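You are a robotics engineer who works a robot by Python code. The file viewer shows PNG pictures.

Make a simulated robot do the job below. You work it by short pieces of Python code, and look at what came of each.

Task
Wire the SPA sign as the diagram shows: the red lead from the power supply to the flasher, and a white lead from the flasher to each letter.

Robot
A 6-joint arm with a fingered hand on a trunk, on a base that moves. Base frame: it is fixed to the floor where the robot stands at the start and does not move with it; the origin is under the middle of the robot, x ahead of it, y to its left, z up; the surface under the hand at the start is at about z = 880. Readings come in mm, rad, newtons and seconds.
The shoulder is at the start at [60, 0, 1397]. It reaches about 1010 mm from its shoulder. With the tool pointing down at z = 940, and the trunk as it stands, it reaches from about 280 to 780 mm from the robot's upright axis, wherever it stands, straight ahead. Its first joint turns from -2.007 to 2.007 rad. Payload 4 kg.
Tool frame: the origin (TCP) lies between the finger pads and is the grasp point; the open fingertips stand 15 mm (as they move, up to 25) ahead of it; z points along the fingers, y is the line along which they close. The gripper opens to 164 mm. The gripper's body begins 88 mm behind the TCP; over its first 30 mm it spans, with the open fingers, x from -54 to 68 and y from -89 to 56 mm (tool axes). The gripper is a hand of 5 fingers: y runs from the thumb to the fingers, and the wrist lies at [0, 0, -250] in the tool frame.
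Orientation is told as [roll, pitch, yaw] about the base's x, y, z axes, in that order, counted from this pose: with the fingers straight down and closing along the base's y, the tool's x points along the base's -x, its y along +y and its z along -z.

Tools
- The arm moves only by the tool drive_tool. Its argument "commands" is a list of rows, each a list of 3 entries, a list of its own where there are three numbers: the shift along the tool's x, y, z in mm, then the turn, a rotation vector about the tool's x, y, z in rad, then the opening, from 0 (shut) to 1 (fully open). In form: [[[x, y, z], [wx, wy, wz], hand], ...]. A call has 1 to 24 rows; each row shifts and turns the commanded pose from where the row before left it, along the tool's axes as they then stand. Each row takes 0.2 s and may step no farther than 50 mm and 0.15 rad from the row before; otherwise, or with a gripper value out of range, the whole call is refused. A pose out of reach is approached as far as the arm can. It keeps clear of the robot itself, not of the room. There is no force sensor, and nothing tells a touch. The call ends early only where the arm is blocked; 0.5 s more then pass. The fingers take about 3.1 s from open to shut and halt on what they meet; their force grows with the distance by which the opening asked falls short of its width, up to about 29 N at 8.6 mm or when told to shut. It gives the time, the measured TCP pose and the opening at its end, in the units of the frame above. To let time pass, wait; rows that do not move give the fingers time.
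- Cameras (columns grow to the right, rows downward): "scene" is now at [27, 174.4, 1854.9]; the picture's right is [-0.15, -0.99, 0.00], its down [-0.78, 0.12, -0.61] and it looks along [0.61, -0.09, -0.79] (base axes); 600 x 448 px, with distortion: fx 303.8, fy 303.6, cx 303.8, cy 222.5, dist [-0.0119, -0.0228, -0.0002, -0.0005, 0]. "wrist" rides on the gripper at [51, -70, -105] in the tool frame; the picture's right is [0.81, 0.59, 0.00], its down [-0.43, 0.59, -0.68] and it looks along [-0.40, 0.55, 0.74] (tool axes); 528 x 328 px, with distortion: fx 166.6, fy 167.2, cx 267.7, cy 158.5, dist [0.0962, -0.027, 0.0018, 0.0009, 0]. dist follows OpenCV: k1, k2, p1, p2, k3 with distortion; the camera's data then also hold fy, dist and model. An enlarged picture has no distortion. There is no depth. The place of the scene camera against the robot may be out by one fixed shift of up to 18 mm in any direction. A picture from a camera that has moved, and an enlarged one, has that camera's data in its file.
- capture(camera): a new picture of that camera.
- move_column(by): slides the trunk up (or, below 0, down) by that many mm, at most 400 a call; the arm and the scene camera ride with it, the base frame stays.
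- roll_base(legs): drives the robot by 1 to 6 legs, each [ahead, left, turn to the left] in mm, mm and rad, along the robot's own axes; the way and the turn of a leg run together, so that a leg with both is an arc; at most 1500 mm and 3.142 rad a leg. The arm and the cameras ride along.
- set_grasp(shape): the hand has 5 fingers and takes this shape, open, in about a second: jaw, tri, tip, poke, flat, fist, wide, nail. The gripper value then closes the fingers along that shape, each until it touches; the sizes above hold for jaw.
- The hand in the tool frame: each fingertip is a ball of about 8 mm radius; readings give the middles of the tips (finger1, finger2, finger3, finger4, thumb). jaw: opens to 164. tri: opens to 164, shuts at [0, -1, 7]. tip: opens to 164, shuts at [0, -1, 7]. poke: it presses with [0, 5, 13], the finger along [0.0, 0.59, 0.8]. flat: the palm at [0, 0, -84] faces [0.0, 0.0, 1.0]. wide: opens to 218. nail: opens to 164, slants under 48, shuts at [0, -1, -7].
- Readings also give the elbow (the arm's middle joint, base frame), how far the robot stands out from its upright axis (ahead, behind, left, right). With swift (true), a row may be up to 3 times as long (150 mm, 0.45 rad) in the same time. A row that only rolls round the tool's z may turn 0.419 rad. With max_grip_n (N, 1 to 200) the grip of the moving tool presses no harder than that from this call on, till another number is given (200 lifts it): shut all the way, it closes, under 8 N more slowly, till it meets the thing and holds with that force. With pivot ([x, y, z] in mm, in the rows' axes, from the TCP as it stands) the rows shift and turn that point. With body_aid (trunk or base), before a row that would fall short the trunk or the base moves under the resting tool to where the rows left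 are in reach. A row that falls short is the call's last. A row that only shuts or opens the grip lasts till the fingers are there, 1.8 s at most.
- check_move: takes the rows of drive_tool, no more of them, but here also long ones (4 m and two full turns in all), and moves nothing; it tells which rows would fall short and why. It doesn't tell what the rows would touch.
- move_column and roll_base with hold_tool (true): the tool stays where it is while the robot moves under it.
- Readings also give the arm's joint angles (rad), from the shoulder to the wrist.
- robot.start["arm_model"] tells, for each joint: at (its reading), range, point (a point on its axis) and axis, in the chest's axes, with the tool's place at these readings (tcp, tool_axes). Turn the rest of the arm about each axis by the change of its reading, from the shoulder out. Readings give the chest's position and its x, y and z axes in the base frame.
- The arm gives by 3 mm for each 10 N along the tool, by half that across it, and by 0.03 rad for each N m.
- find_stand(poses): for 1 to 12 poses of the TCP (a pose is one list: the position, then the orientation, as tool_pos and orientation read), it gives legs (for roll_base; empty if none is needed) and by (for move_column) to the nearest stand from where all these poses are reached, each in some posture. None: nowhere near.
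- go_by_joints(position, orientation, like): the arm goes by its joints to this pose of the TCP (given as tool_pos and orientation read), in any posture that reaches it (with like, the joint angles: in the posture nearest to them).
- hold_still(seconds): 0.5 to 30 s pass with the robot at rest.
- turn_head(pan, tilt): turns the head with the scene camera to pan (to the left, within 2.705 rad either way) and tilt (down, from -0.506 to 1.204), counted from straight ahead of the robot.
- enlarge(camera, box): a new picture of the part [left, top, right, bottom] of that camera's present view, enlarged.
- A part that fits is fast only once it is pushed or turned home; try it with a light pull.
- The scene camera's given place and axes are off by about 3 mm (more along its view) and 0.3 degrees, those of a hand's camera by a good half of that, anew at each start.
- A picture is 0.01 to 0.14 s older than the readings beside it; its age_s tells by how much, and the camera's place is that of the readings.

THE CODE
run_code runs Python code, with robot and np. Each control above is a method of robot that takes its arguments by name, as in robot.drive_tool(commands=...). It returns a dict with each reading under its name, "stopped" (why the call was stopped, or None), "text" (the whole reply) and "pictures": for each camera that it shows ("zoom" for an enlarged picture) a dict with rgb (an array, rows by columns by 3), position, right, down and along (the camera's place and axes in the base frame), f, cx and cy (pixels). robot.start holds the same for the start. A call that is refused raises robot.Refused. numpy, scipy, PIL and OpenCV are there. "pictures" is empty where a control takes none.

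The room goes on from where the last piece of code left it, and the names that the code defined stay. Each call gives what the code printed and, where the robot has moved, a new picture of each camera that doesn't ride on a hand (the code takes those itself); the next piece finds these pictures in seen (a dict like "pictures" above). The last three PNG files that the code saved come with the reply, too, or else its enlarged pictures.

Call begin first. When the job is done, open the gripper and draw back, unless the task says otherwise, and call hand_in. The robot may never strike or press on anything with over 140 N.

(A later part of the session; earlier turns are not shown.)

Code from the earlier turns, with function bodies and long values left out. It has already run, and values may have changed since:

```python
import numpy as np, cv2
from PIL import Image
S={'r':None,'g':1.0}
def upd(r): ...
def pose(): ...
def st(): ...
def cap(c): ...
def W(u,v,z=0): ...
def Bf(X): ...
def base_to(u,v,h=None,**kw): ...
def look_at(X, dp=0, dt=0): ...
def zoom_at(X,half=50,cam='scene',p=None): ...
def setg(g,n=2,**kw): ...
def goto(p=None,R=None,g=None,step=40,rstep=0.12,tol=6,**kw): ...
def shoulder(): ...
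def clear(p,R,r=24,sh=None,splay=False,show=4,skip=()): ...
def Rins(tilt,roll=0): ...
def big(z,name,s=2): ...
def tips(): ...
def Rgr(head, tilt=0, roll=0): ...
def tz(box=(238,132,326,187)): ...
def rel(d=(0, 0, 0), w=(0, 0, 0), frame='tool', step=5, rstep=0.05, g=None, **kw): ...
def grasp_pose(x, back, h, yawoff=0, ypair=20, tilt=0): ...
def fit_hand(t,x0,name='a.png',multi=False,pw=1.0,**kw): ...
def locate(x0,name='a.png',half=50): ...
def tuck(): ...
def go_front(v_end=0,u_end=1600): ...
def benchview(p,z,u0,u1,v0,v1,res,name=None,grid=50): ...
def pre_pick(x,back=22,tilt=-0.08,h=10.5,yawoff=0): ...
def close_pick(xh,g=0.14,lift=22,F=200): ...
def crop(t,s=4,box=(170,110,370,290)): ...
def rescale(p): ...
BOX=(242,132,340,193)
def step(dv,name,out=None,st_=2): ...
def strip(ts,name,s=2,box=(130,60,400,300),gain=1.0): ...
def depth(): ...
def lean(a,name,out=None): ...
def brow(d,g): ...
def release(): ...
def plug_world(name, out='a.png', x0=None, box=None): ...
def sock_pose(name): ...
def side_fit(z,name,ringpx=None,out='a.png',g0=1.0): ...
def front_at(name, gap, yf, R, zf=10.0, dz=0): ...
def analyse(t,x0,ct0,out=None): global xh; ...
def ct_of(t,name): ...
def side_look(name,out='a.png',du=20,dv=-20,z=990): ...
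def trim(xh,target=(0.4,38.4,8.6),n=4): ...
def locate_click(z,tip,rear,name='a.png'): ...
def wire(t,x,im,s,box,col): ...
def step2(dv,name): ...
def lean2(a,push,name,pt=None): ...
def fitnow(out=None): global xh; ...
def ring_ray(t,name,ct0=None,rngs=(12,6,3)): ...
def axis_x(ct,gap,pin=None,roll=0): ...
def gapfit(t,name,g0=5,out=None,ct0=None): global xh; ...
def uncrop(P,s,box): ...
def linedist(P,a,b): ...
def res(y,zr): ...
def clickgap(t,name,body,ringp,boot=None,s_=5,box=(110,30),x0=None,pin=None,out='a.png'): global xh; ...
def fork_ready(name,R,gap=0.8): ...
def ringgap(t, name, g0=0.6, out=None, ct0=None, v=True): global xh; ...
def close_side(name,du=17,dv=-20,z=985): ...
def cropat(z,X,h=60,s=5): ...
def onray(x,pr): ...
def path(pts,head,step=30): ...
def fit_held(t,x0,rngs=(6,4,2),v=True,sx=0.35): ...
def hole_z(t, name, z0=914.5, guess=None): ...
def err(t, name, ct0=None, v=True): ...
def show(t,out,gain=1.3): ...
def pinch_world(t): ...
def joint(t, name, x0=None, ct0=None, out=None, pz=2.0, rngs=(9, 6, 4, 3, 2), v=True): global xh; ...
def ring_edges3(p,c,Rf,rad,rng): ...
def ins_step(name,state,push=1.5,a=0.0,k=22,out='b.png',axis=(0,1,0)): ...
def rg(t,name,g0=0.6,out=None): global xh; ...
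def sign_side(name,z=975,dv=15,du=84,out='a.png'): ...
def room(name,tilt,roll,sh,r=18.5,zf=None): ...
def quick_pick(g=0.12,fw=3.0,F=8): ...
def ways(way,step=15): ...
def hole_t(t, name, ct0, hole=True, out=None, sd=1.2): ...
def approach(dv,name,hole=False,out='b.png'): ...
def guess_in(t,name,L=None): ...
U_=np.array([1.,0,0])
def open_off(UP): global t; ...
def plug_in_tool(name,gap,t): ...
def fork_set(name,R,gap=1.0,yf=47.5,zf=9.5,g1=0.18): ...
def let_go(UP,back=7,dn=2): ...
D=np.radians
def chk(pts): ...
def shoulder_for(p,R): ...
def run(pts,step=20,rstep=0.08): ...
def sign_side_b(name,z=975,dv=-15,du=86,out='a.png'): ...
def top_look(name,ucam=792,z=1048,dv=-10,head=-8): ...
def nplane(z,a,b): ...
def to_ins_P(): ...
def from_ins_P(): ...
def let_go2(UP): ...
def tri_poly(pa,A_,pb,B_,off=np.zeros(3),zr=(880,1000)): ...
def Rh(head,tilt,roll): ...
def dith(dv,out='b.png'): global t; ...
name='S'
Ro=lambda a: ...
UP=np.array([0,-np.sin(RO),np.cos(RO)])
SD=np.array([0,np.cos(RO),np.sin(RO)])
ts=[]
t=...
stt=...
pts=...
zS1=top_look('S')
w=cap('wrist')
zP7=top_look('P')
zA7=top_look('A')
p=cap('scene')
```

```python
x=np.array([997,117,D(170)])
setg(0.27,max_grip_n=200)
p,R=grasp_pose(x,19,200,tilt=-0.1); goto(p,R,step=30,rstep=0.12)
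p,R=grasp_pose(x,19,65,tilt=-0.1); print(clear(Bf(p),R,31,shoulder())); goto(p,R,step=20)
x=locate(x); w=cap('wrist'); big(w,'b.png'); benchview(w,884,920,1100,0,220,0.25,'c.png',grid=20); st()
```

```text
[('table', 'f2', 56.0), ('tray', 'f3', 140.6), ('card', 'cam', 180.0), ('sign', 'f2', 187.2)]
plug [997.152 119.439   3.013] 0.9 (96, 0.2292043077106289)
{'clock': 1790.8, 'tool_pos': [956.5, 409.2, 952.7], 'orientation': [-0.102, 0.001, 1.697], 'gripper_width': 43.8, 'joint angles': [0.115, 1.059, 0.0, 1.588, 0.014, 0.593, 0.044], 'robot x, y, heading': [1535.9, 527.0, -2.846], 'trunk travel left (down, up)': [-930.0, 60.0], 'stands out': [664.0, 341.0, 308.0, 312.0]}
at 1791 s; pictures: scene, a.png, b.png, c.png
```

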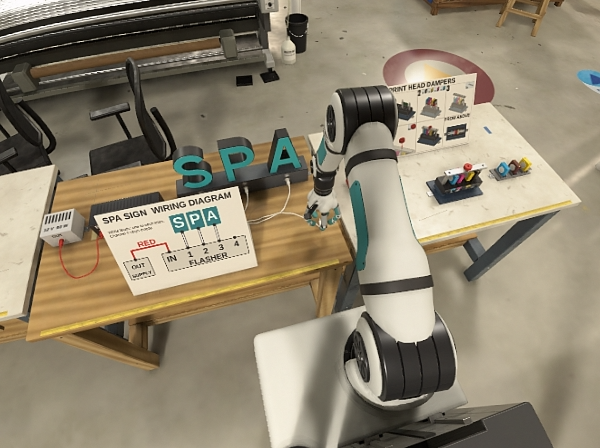

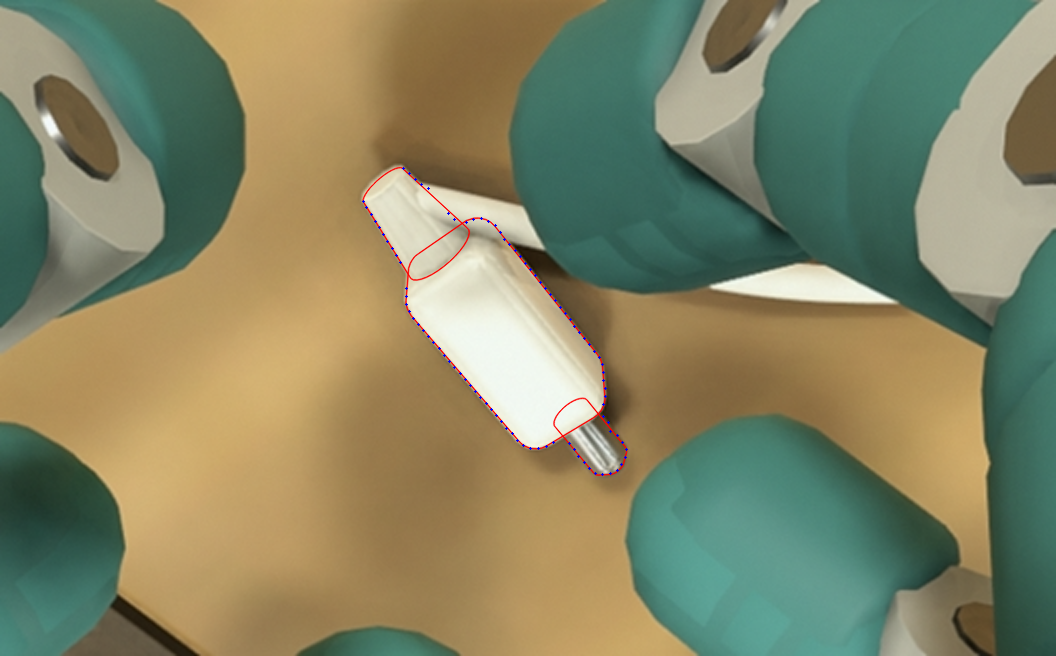

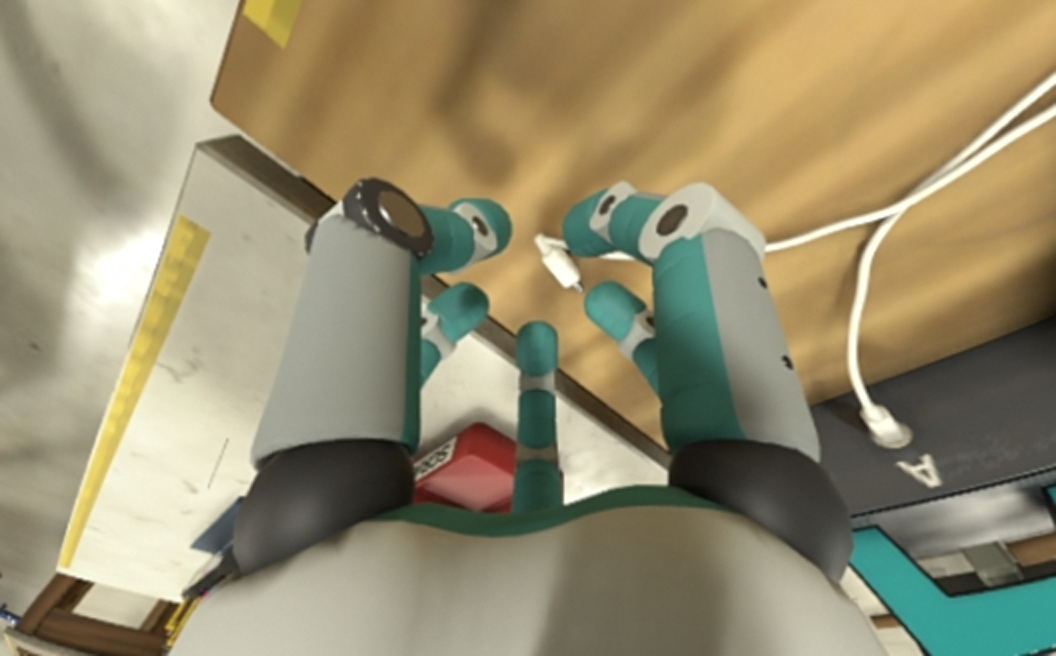

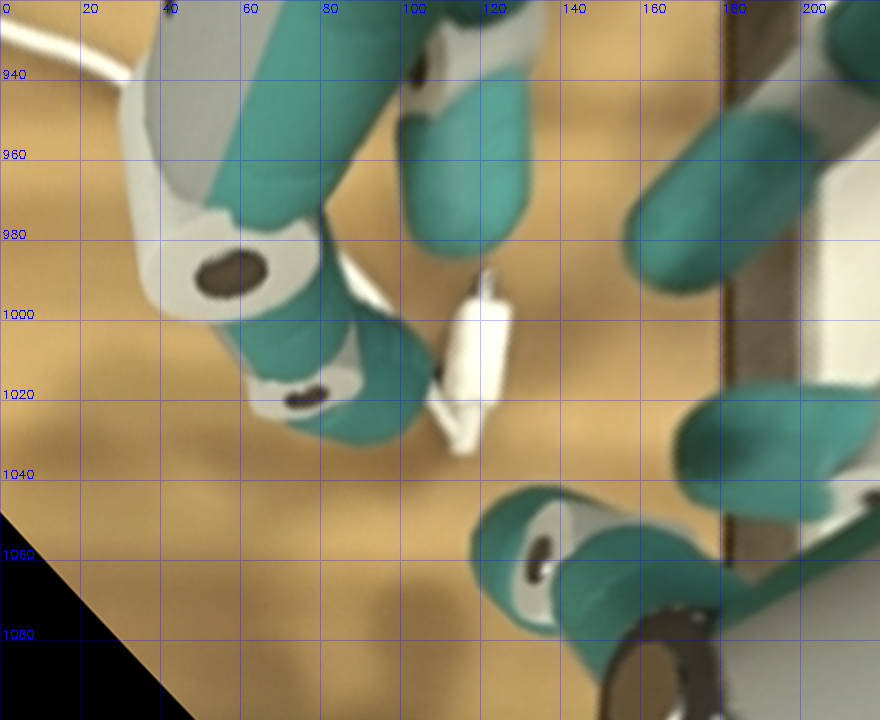

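```python
dv_=lambda th: np.array([np.cos(th),np.sin(th)])
boot=x[:2]-35.5*dv_(x[2])
def steer_pose(th,h,side=-2.5,back=1):
    f=boot+35.5*dv_(th)+side*dv_(th+np.pi/2); p,R=grasp_pose([f[0],f[1],th],back,h,ypair=24,tilt=-0.28); return Bf(p),R
ths=np.linspace(x[2],D(50),13)
pts=[steer_pose(x[2],35),steer_pose(x[2],10.8)]+[steer_pose(th,10.8,side=-2.5 if i==0 else -3.5,back=3) for i,th in enumerate(ths[1:])]
chk(pts[:2]+pts[3::2])
run(pts[:2],step=8,rstep=0.06); t=tz(); big(t,'a.png'); tips()
run(pts[2:8],step=5,rstep=0.08); t=tz(); big(t,'b.png'); tips(); st()
```

```text
[1019.42   119.091  928.36 ] (660, 'j6', 0.91)
[1019.42   119.091  904.16 ] (669, 'j6', 0.9)
[1023.934  123.299  904.16 ] (662, 'j6', 0.87)
[1027.397  125.714  904.16 ] (648, 'j6', 0.8)
[1031.486  126.767  904.16 ] (629, 'j6', 0.69)
[1035.684  126.325  904.16 ] (605, 'j6', 0.57)
[1039.464  124.445  904.16 ] (579, 'j6', 0.43)
[1042.35   121.363  904.16 ] (555, 'j6', 0.3)
every row is in reach
fingertips at the last pose, as now bent (base frame): [[930.0, 423.0, 901.0], [953.0, 448.0, 891.0], [985.0, 434.0, 892.0], [983.0, 400.0, 900.0], [949.0, 393.0, 906.0]] 8
w 43.8 tips [[29.4, -9.2, 7.3], [18.2, 24.3, 6.9], [-17.9, 24.0, 6.7], [-28.9, -9.2, 6.8], [-0.1, -30.3, 7.2]] tcp [1018.   119.   905.6]
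w 43.8 tips [[29.4, -9.2, 7.3], [18.2, 24.3, 6.9], [-17.9, 24.0, 6.7], [-28.9, -9.2, 6.8], [-0.1, -30.3, 7.2]] tcp [1032.7  125.5  902.3]
{'clock': 1796.9, 'tool_pos': [950.3, 423.2, 902.3], 'orientation': [-0.287, -0.001, 0.677], 'gripper_width': 43.8, 'joint angles': [0.248, 1.232, 0.0, 1.417, 0.361, 0.696, 0.641], 'robot x, y, heading': [1536.0, 527.0, -2.846], 'trunk travel left (down, up)': [-930.0, 60.0], 'stands out': [678.0, 341.0, 308.0, 312.0]}
at 1797 s; pictures: scene, a.png, b.png
```

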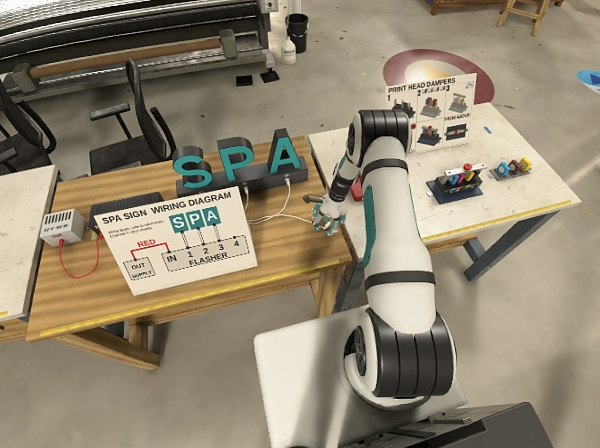

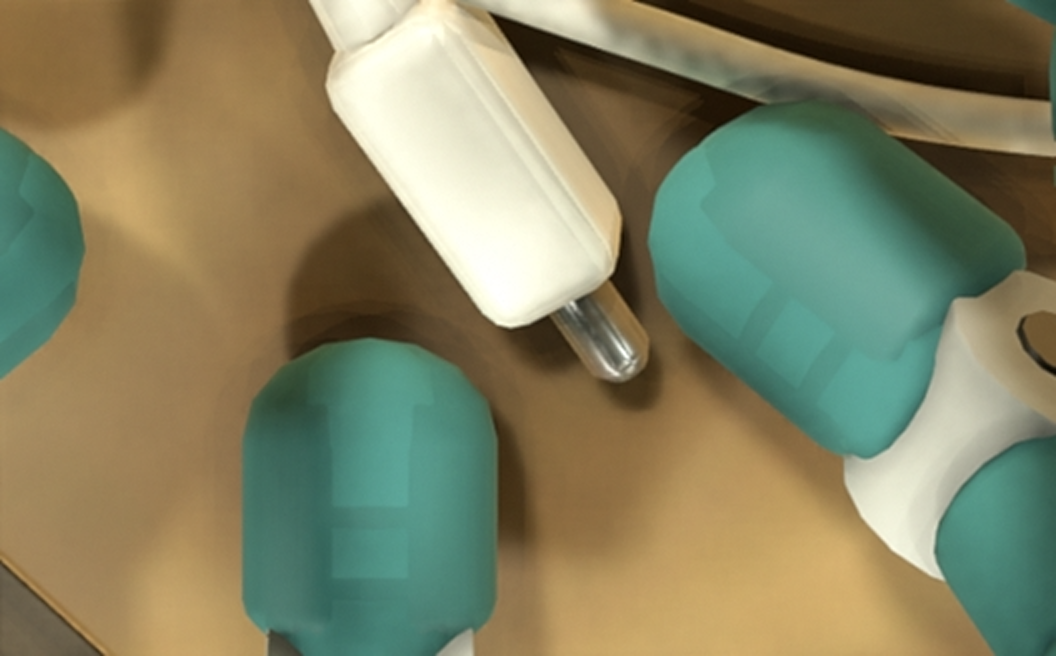

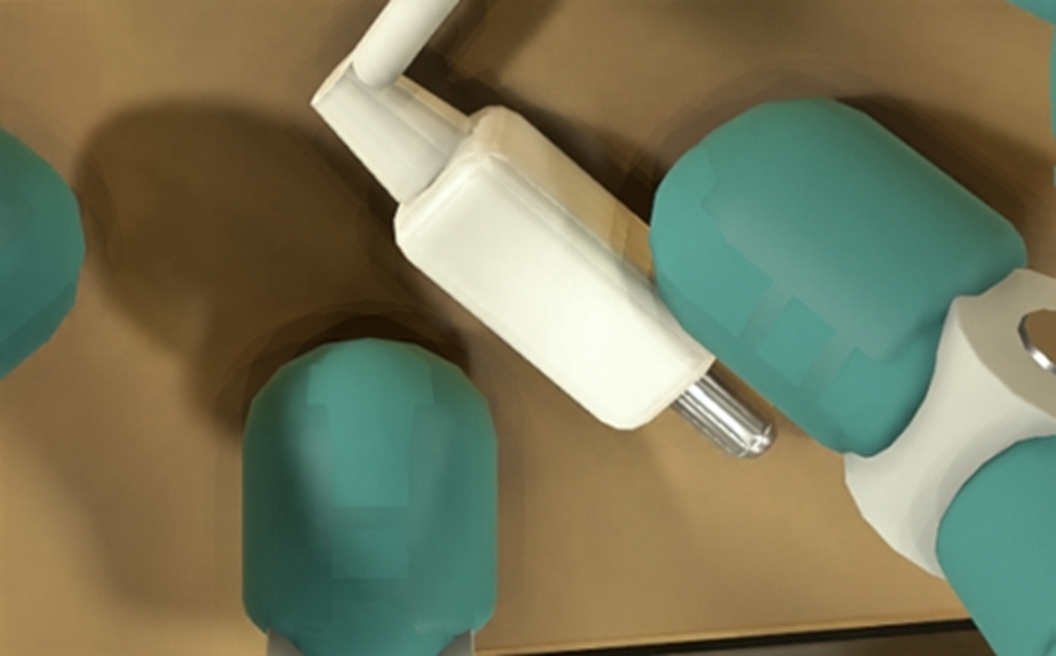

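```python
xs=locate_click(t['world'],(760,445),(333,82),name=None); print(xs)
xs=xs[0] if isinstance(xs,tuple) else xs
boot=xs[:2]-35.5*dv_(xs[2]); print(boot,np.degrees(xs[2]))
ths=np.linspace(D(108),D(42),8); pts=[steer_pose(th,10.8,side=-3.5,back=3) for th in ths]
chk(pts[1::2]); run(pts,step=5,rstep=0.08); t=tz(); big(t,'b.png'); tips()
rel(np.r_[3*dv_(ths[-1]+np.pi/2),0],frame='bench',step=3); rel((0,0,45),frame='bench',step=8); w=cap('wrist'); big(w,'a.png'); t=tz(); big(t,'c.png')
```

```text
Traceback (most recent call last):
  File "code278", line 1, in <module>
    xs=locate_click(t['world'],(760,445),(333,82),name=None); print(xs)
  File "code88", line 5, in locate_click
    return fit_table(z,[c[0],c[1],h],name,rngs=(8,5,3,2))
  File "code30", line 51, in fit_table
    x,Cs,q=fit_plug(z,table_pose,x0,[1,1,0.04],**kw); show_fit(z,*table_pose(x),Cs[0],name); print('plug',x,q); return x
                                                      ~~~~~~~~^^^^^^^^^^^^^^^^^^^^^^^^^^^^^
  File "code30", line 49, in show_fit
    Image.fromarray(im).save(name)
    ~~~~~~~~~~~~~~~~~~~~~~~~^^^^^^
ValueError: unknown file extension:
at 1797 s; pictures: none, as the robot has not moved
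```

```python
xs=locate_click(t['world'],(760,445),(333,82),name='a.png')
boot=xs[:2]-35.5*dv_(xs[2]); print(boot,np.degrees(xs[2]))
ths=np.linspace(D(108),D(42),8); pts=[steer_pose(th,10.8,side=-3.5,back=3) for th in ths]
chk(pts[1::2]); run(pts,step=5,rstep=0.08); t=tz(); big(t,'b.png'); tips()
rel(np.r_[3*dv_(ths[-1]+np.pi/2),0],frame='bench',step=3); rel((0,0,45),frame='bench',step=8); w=cap('wrist'); big(w,'c.png')
```

```text
plug [1015.452  151.268    2.206] (132, 0.28535554515001754)
[1036.522  122.697] 126.40646398720578
[1038.288  134.461  904.16 ] (612, 'j6', 0.61)
[1041.996  133.258  904.16 ] (589, 'j6', 0.49)
[1045.115  130.922  904.16 ] (565, 'j6', 0.37)
[1047.313  127.703  904.16 ] (545, 'j6', 0.25)
every row is in reach
fingertips at the last pose, as now bent (base frame): [[933.0, 436.0, 901.0], [959.0, 458.0, 891.0], [989.0, 440.0, 892.0], [983.0, 406.0, 901.0], [948.0, 404.0, 906.0]] 4
w 43.8 tips [[29.4, -9.2, 7.3], [18.2, 24.3, 6.9], [-17.9, 24.0, 6.7], [-28.9, -9.2, 6.8], [-0.1, -30.3, 7.2]] tcp [1047.2  130.2  904.9]
at 1804 s; pictures: scene, a.png, b.png, c.png
```

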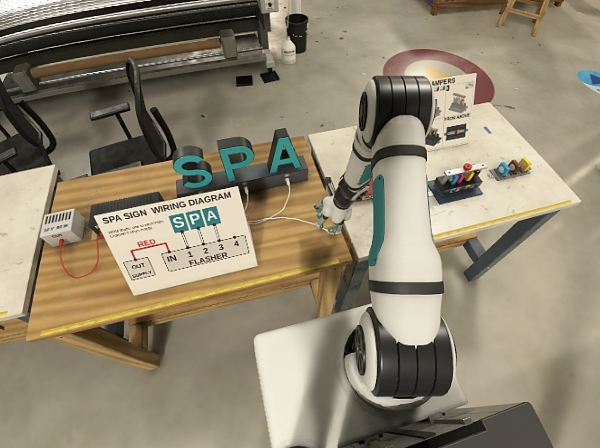

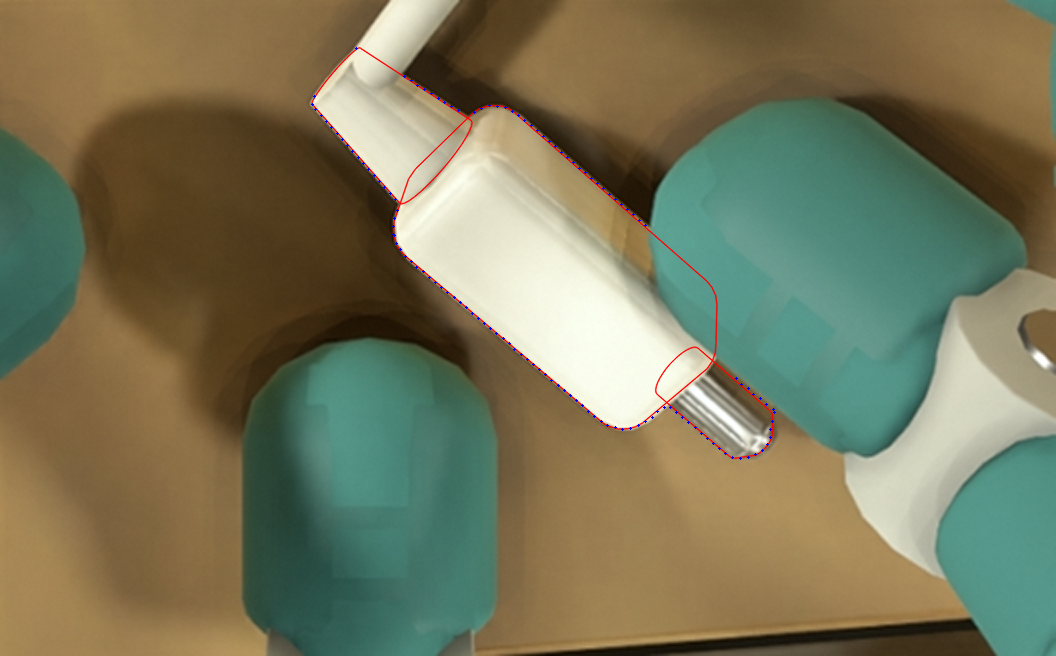

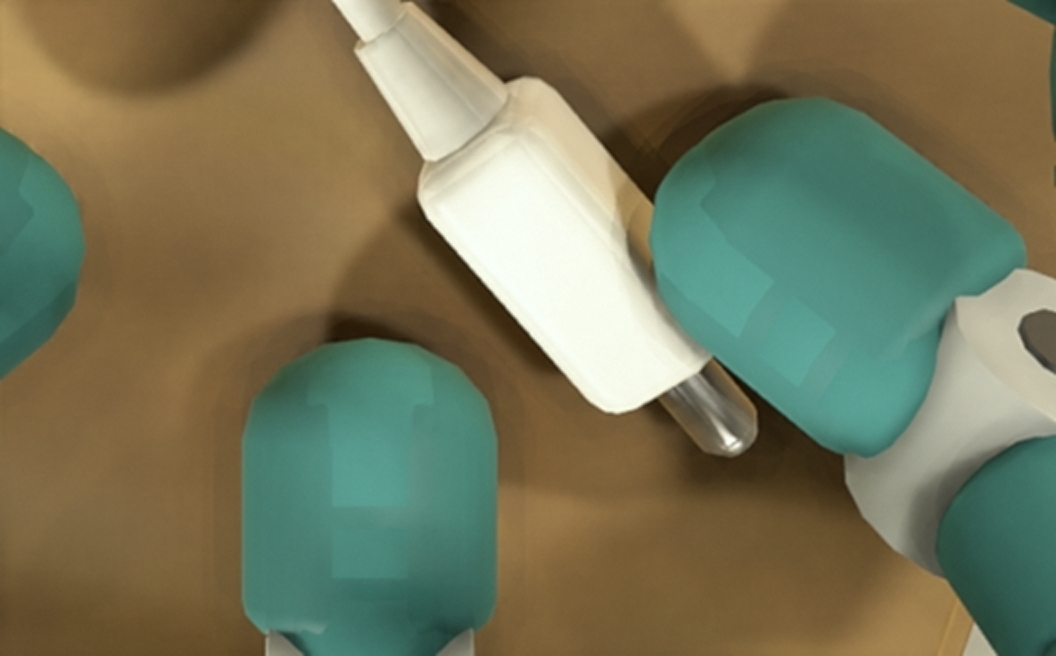

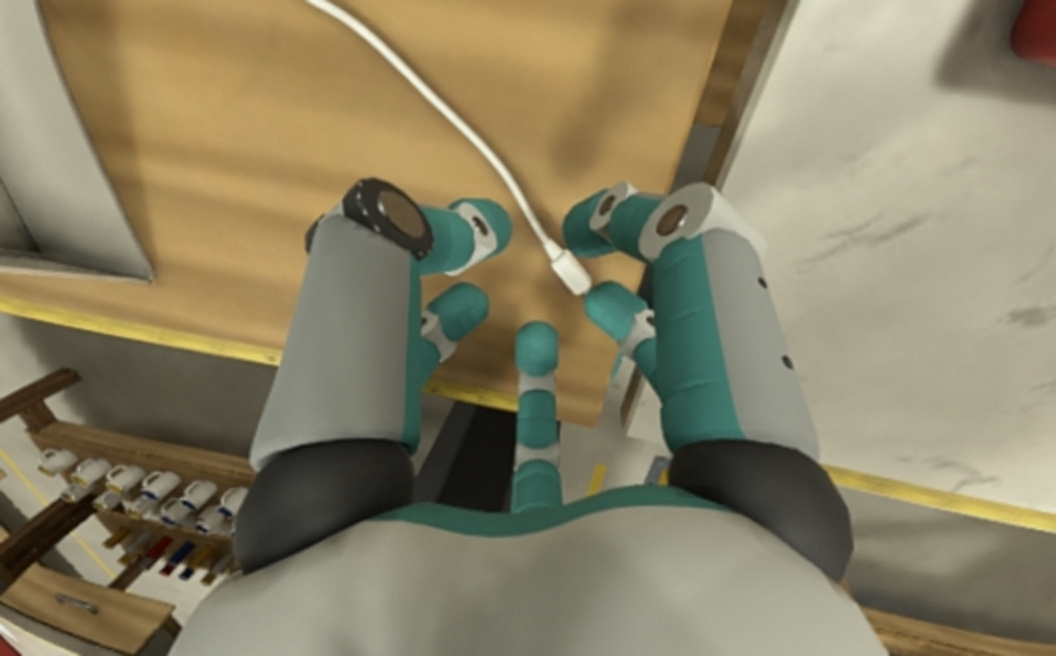

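```python
f=boot+38*dv_(D(42)); x=np.array([f[0],f[1],D(42)]); PINCH=np.array([0.6,18,11.])
p,R=grasp_pose(x,19,55,tilt=-0.1); goto(p,R,step=15); x=locate(x,'b.png'); assert S['sc']>0.6
xt,xh=pre_pick(x,back=19.5,tilt=-0.1,h=11); xh=trim(xh,(0.4,39,8.8))
t=tz(); xh=fit_hand(t,xh,'a.png',pw=0.05); tips(); st()
```

```text
plug [1064.633  153.086    0.837] 0.76 (82, 0.2436695939584354)
clear [('tray', 'f1', 125.0), ('letters', 'cam', 157.8), ('sign', 'cam', 163.9), ('card', 'f4', 209.6)]
plug [1065.123  153.939    0.839] 0.84 (93, 0.24158254464612675)
in hand [ 0.645 39.727 22.041  0.011 -0.09  -0.005] tip [ 0.549 48.91  21.21 ] 106 (113, 0.18280576437178842)
rel [-0.106 41.007 23.664  0.01  -0.105  0.   ] (114, 0.24949662747825235)
w 43.8 tips [[29.4, -9.2, 7.3], [18.2, 24.3, 6.9], [-17.9, 24.0, 6.7], [-28.9, -9.2, 6.8], [-0.1, -30.3, 7.2]] tcp [1039.1  125.1  900.3]
in hand [ 1.264 38.31   8.128 -0.003 -0.082  0.007] tip [ 1.289 47.5    7.369] 125 (128, 0.21054445340771163)
in hand [-0.023 39.333  9.561 -0.006 -0.088  0.016] tip [ 0.028 48.518  8.748] 133 (134, 0.22645484796206397)
in hand [ 1.05  38.507  8.463 -0.005 -0.086  0.011] tip [ 1.094 47.694  7.667] 130 (132, 0.21506335919856567)
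w 43.8 tips [[29.4, -9.2, 7.3], [18.2, 24.3, 6.9], [-17.9, 24.0, 6.7], [-28.9, -9.2, 6.8], [-0.1, -30.3, 7.2]] tcp [1038.3  124.1  899.2]
in hand [ 1.039 38.524  8.479 -0.005 -0.087  0.011] tip [ 1.082 47.711  7.68 ] 131 (132, 0.24005962598047542)
w 43.8 tips [[29.4, -9.2, 7.3], [18.2, 24.3, 6.9], [-17.9, 24.0, 6.7], [-28.9, -9.2, 6.8], [-0.1, -30.3, 7.2]] tcp [1038.3  124.1  899.2]
{'clock': 1809.3, 'tool_pos': [956.1, 423.5, 899.2], 'orientation': [-0.096, -0.006, -0.441], 'gripper_width': 43.8, 'joint angles': [0.182, 1.133, 0.0, 1.655, 0.276, 0.316, 1.868], 'robot x, y, heading': [1536.0, 527.0, -2.846], 'trunk travel left (down, up)': [-930.0, 60.0], 'stands out': [690.0, 341.0, 308.0, 312.0]}
at 1809 s; pictures: scene, b.png, a.png
```

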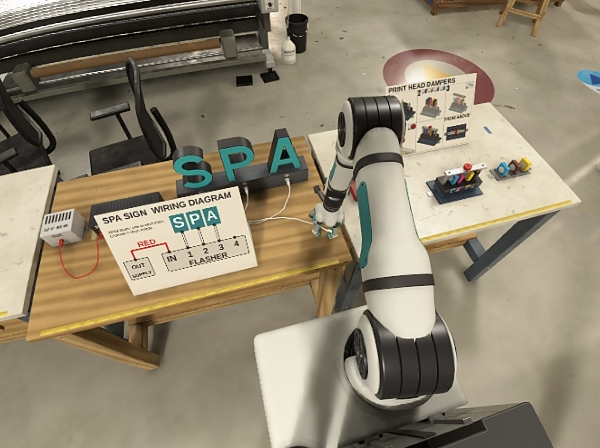

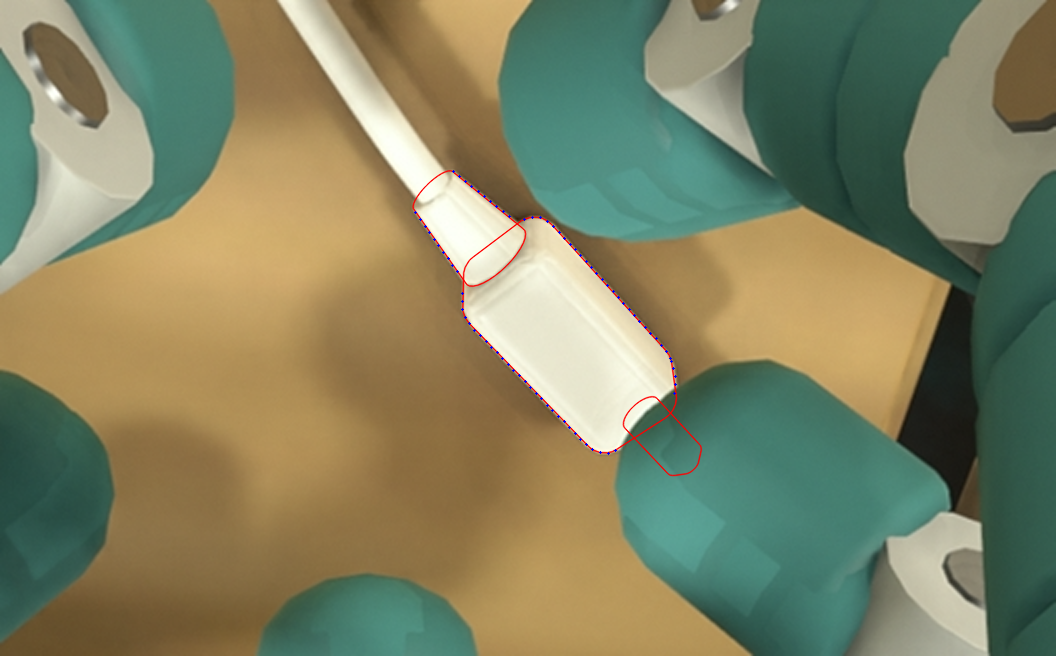

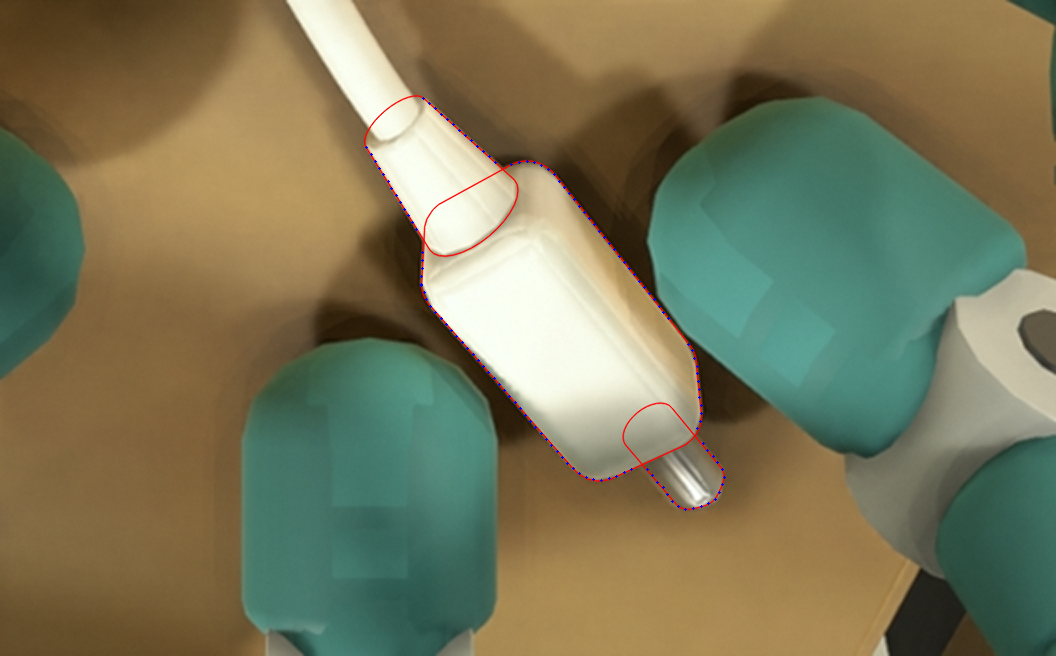

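```python
rel((0.4,-0.4,-0.1),step=3); t=tz(); xh=fit_hand(t,xh,None,pw=0.05)
xh=close_pick(xh,g=0.12,lift=22,F=3)
```

```text
in hand [ 0.524 39.297  8.657 -0.005 -0.088  0.015] tip [ 0.571 48.482  7.842] 135 (135, 0.18280176774748041)
w 19.2 tips [[16.5, -5.8, 5.8], [12.6, 15.2, 6.9], [-12.7, 14.0, 7.8], [-17.6, -5.9, 6.0], [-0.2, -18.0, 6.1]] tcp [1037.9  125.2  900.7]
in hand [ 1.364 34.765  9.498 -0.004 -0.094 -0.005] tip [ 1.397 43.946  8.637] 82 (84, 0.22325335415168332)
w 19.0 tips [[16.5, -5.8, 5.8], [11.8, 14.7, 6.8], [-11.9, 14.3, 7.6], [-17.6, -5.9, 6.0], [-0.2, -18.0, 6.1]] tcp [1039.5  124.9  923.9]
in hand [-0.204 34.808  9.524  0.049 -0.118 -0.011] tip [-0.648 43.955  8.443] 79 (81, 0.14605772391549446)
at 1812 s; pictures: scene, b.png, c.png
```

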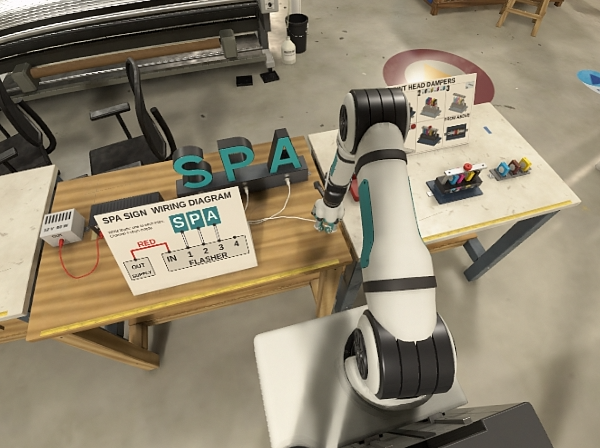

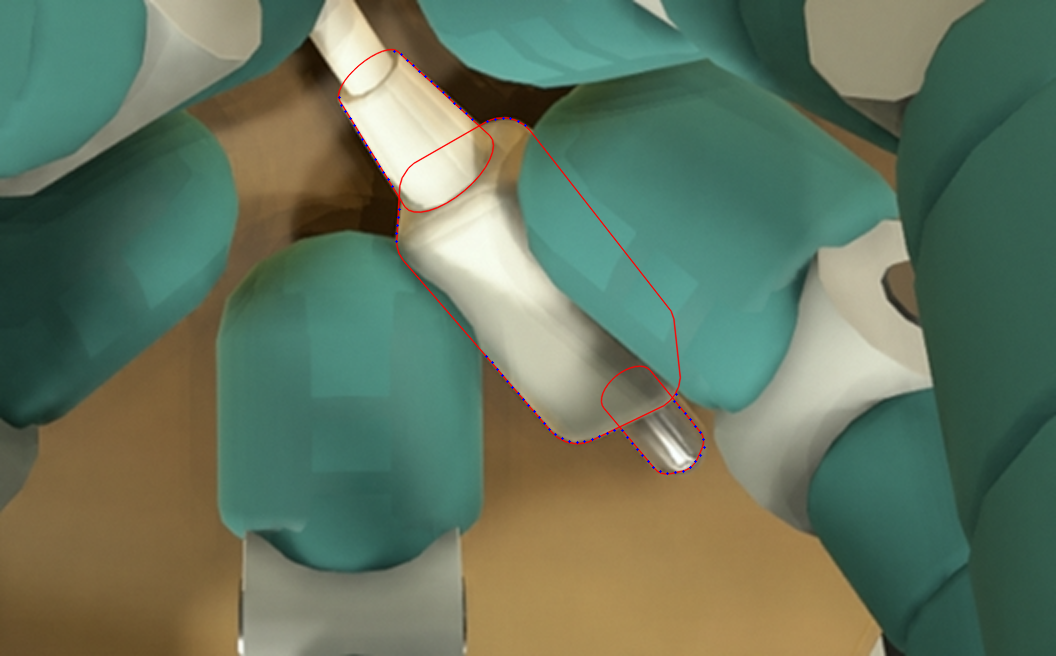

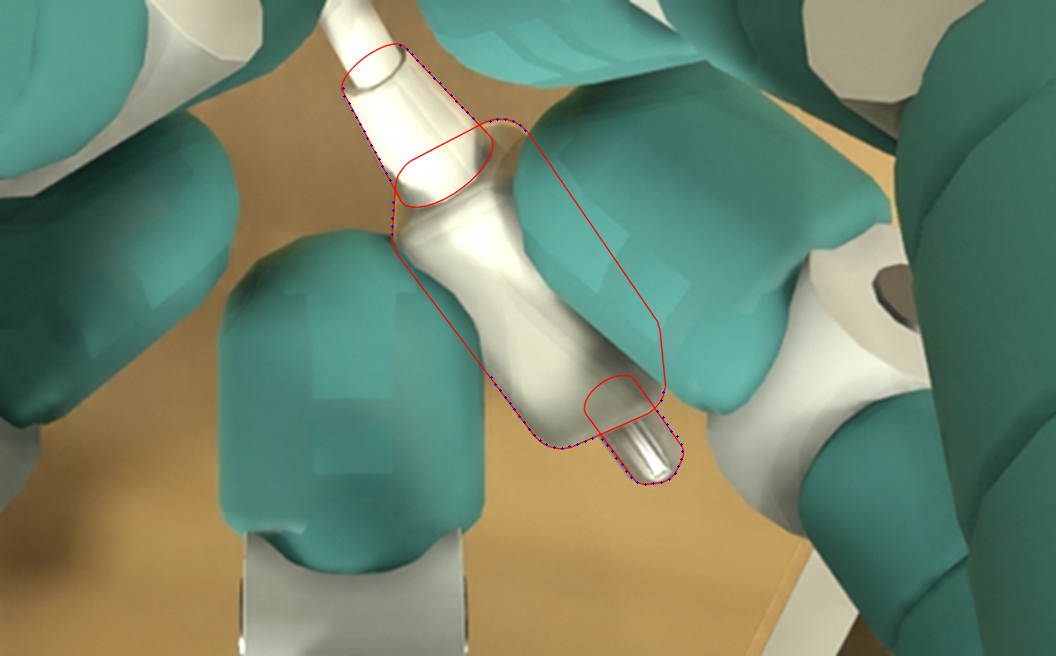

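```python
xh=fit_held(tz(BOX),xh)
pts=[((1020,95,1000),Rgr(D(55),0.0)),((985,20,1125),Rgr(D(95),0.1)),((935,-80,1255),Rgr(D(140),0.3))]
for p_,R_ in pts: print(clear(p_,R_,20,shoulder_for(p_,R_),show=2))
chk(pts); run(pts,step=18); x_=fit_held(tz(BOX),xh)
base_to(1600,-330,np.pi,hold_tool=True)
pts=[((888,-210,1340),Rgr(D(170),0.45)),((882,-300,1365),Rgr(D(180),0.5))]
chk(pts); run(pts,step=18); x_=fit_held(tz(BOX),x_); look_at(W(880,-300,1050),dp=0.1); p=cap('scene'); big(p,'c.png')
pts=[((885,-420,1325),Rgr(D(185),0.4)),((885,-500,1270),Rgr(D(190),0.3))]
chk(pts); run(pts,step=18); base_to(1600,-780,np.pi,hold_tool=True)
pts=[((888,-590,1200),Rh(200,0.2,0.05)),((912,-700,1100),Rh(220,0.15,0.1))]
for p_,R_ in pts: print(clear(p_,R_,20,shoulder_for(p_,R_),show=2))
chk(pts); run(pts,step=15); t=tz(BOX); x_=fit_held(t,x_); w=cap('wrist'); big(w,'a.png'); look_at(W(880,-560,950)); z=zoom_at(W(900,-620,960),70); big(z,'b.png')
for ro in (0.05,0.1,0.15,0.2): print(ro,room('c1',0.24,ro,shoulder()))
```

```text
held [-0.248 34.826  9.645  0.051 -0.111 -0.01 ] tip [-0.711 43.979  8.626] (70, 0.09958279725492483)
[('table', 'f1', 104.5), ('letters', 'cam', 134.4)]
[('card', 'cam', 97.5), ('letters', 'f1', 156.8)]
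[('card', 'th', 105.1), ('letters', 'f2', 183.2)]
(1020, 95, 1000) (567, 'j6', 0.53)
(985, 20, 1125) (581, 'j6', 0.78)
(935, -80, 1255) (605, 'j6', 0.88)
every row is in reach
fingertips at the last pose, as now bent (base frame): [[915.0, 181.0, 1246.0], [898.0, 193.0, 1251.0], [908.0, 215.0, 1251.0], [928.0, 212.0, 1246.0], [932.0, 192.0, 1241.0]] 5
held [-0.664 37.007 12.38   0.017 -0.106  0.073] tip [-0.818 46.175 11.407] (68, 0.1728295421446329)
base [1599.316 -330.96    -3.138]
(888, -210, 1340) (578, 'j6', 0.66)
(882, -300, 1365) (570, 'j6', 0.64)
every row is in reach
fingertips at the last pose, as now bent (base frame): [[939.0, -45.0, 1356.0], [920.0, -45.0, 1366.0], [914.0, -23.0, 1366.0], [929.0, -13.0, 1356.0], [944.0, -26.0, 1349.0]] 3
held [ 0.782 34.701  8.654  0.021 -0.1    0.006] tip [ 0.593 43.875  7.735] (62, 0.237560398875775)
(885, -420, 1325) (584, 'j6', 0.7)
(885, -500, 1270) (611, 'j6', 0.76)
every row is in reach
fingertips at the last pose, as now bent (base frame): [[1005.0, -232.0, 1262.0], [985.0, -236.0, 1267.0], [974.0, -217.0, 1267.0], [989.0, -202.0, 1262.0], [1007.0, -212.0, 1257.0]] 2
base [1599.666 -781.103    3.138]
[('card', 'th', 66.2), ('letters', 'f4', 227.4)]
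[('card', 'th', 93.1), ('flasher', 'f3', 143.2)]
(888, -590, 1200) (636, 'j6', 0.83)
(912, -700, 1100) (608, 'j6', 0.67)
every row is in reach
fingertips at the last pose, as now bent (base frame): [[1095.0, -407.0, 1092.0], [1078.0, -421.0, 1094.0], [1060.0, -410.0, 1095.0], [1066.0, -389.0, 1095.0], [1087.0, -388.0, 1092.0]] 2
held [ 0.79  35.306  8.85   0.003 -0.129  0.02 ] tip [ 0.762 44.45   7.663] (66, 0.12309884074819809)
0.05 (34.0, [('card', 'wrist', 13.3), ('table', 'th', 19.5), ('foot', 'f4', 33.7)])
0.1 (34.5, [('table', 'th', 19.5), ('card', 'wrist', 24.8), ('foot', 'f4', 34.8)])
0.15 (35.0, [('table', 'th', 19.6), ('foot', 'f4', 35.9), ('card', 'wrist', 36.4)])
0.2 (35.0, [('table', 'f1', 18.9), ('foot', 'f4', 36.9), ('card', 'wrist', 48.0)])
at 1853 s; pictures: scene, c.png, a.png, b.png
```

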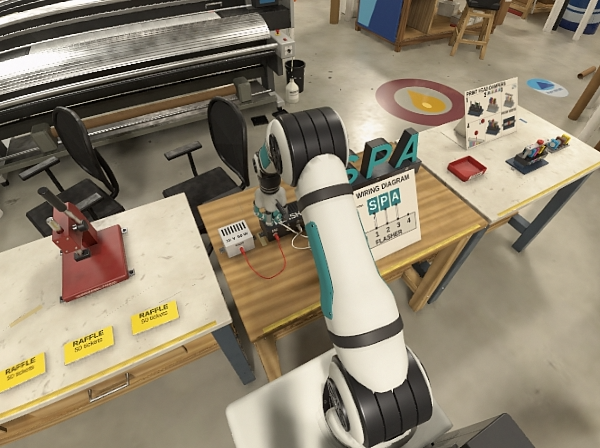

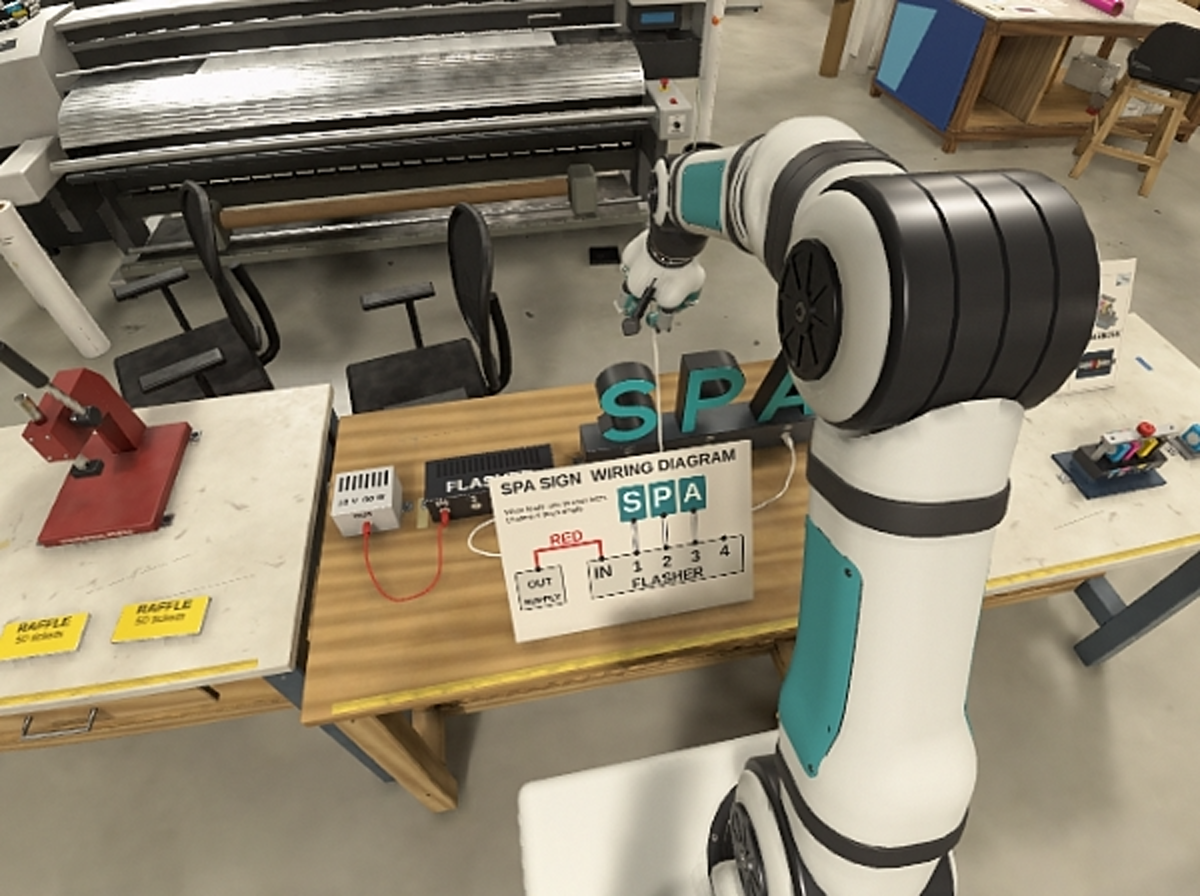

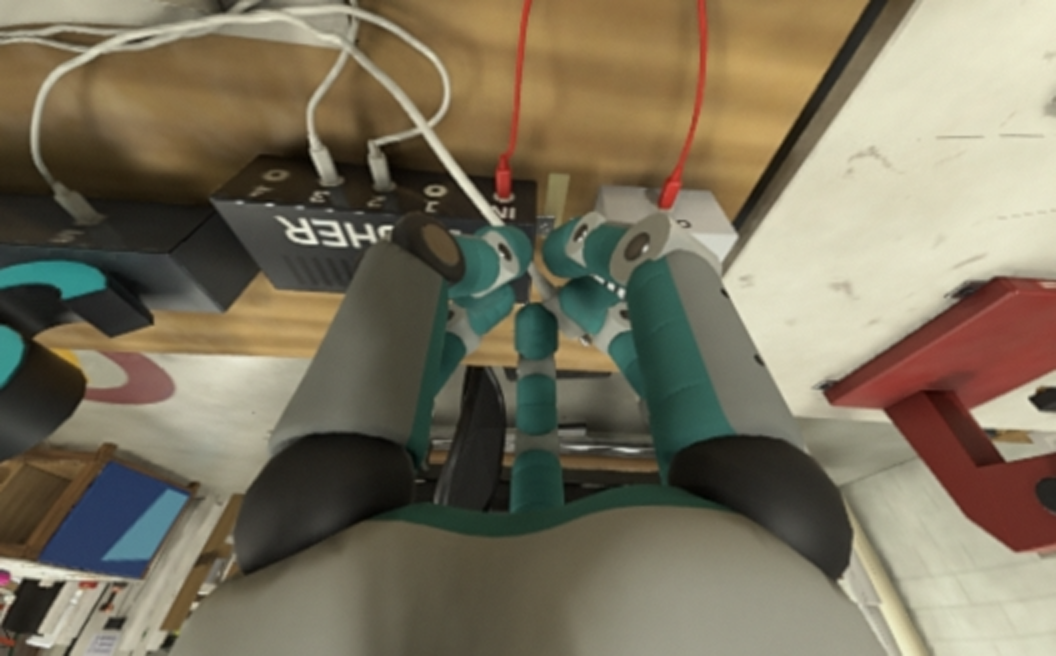

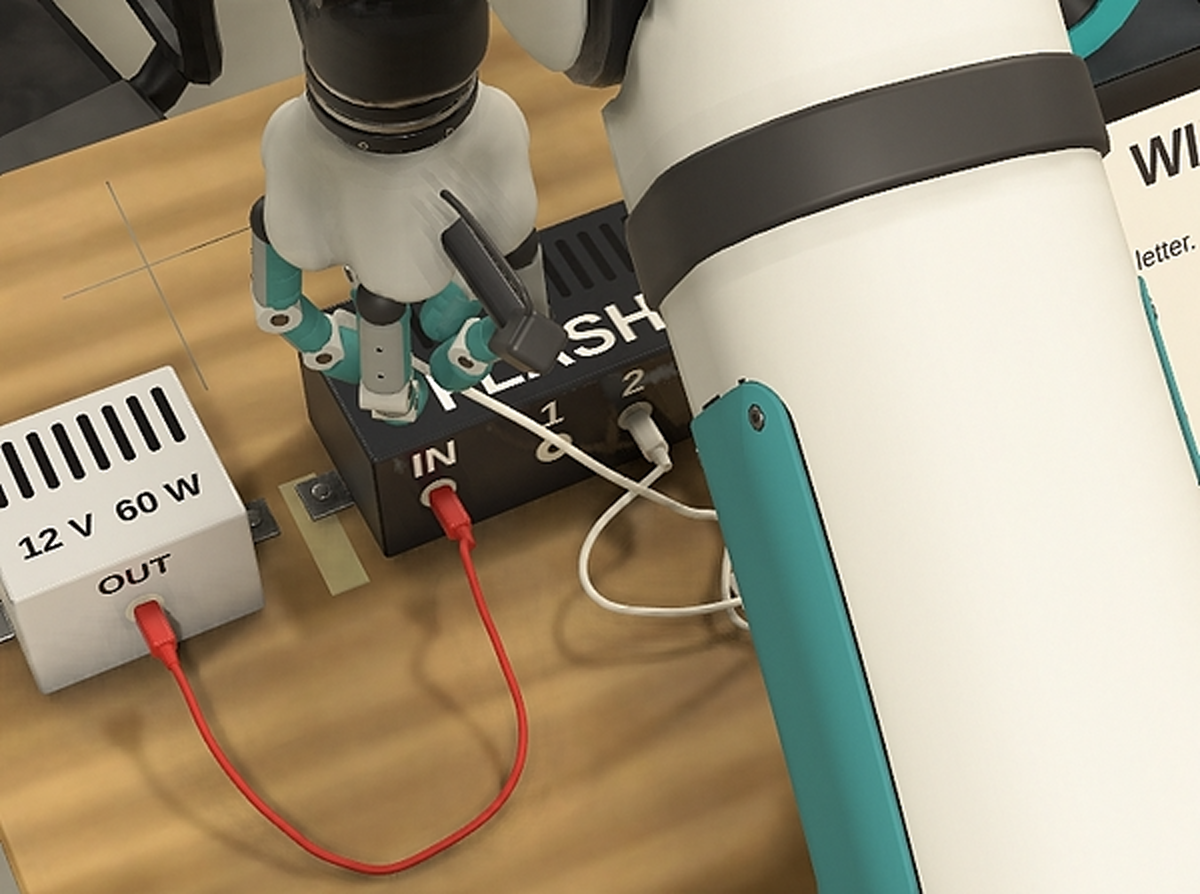

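```python
xh=np.array(x_,float)
name='c1'; RO=0.15; UP=np.array([0,-np.sin(RO),np.cos(RO)]); SD=np.array([0,np.cos(RO),np.sin(RO)]); S['roll']=-RO; ts=[]; PINCH=np.array([0.6,18,11])
path=[((945,-705,1020),Rh(215,0.12,0.1)),((955,-690,965),Rh(205,0.1,0.12)),((940,-660,955),Rh(190,0.1,0.15)),((910,-622,945),Rh(180,0.19,0.15))]
for p,R in path: print(p,clear(p,R,r=12))
print(Bf(pose()[0]))
w=cap('wrist'); s=cap('scene')
Image.fromarray(np.asarray(w['rgb'])).resize((1056,656),Image.BICUBIC).save('a.png')
Image.fromarray(np.asarray(s['rgb'])).resize((1200,896),Image.BICUBIC).save('b.png')
```

```text
(945, -705, 1020) [('card', 'palm', 89.2), ('flasher', 'f3', 97.1), ('supply', 'f3', 113.6), ('table', 'f1', 123.4)]
(955, -690, 965) [('table', 'f1', 68.1), ('flasher', 'f3', 74.8), ('card', 'palm', 83.6), ('supply', 'f2', 97.6)]
(940, -660, 955) [('table', 'f1', 57.6), ('flasher', 'f3', 60.2), ('card', 'palm', 68.2), ('supply', 'f2', 91.5)]
(910, -622, 945) [('flasher', 'f2', 31.9), ('table', 'f1', 47.3), ('card', 'palm', 50.3), ('foot', 'f4', 64.0)]
[ 911.156 -700.602 1099.3  ]
at 1853 s; pictures: a.png, b.png
```

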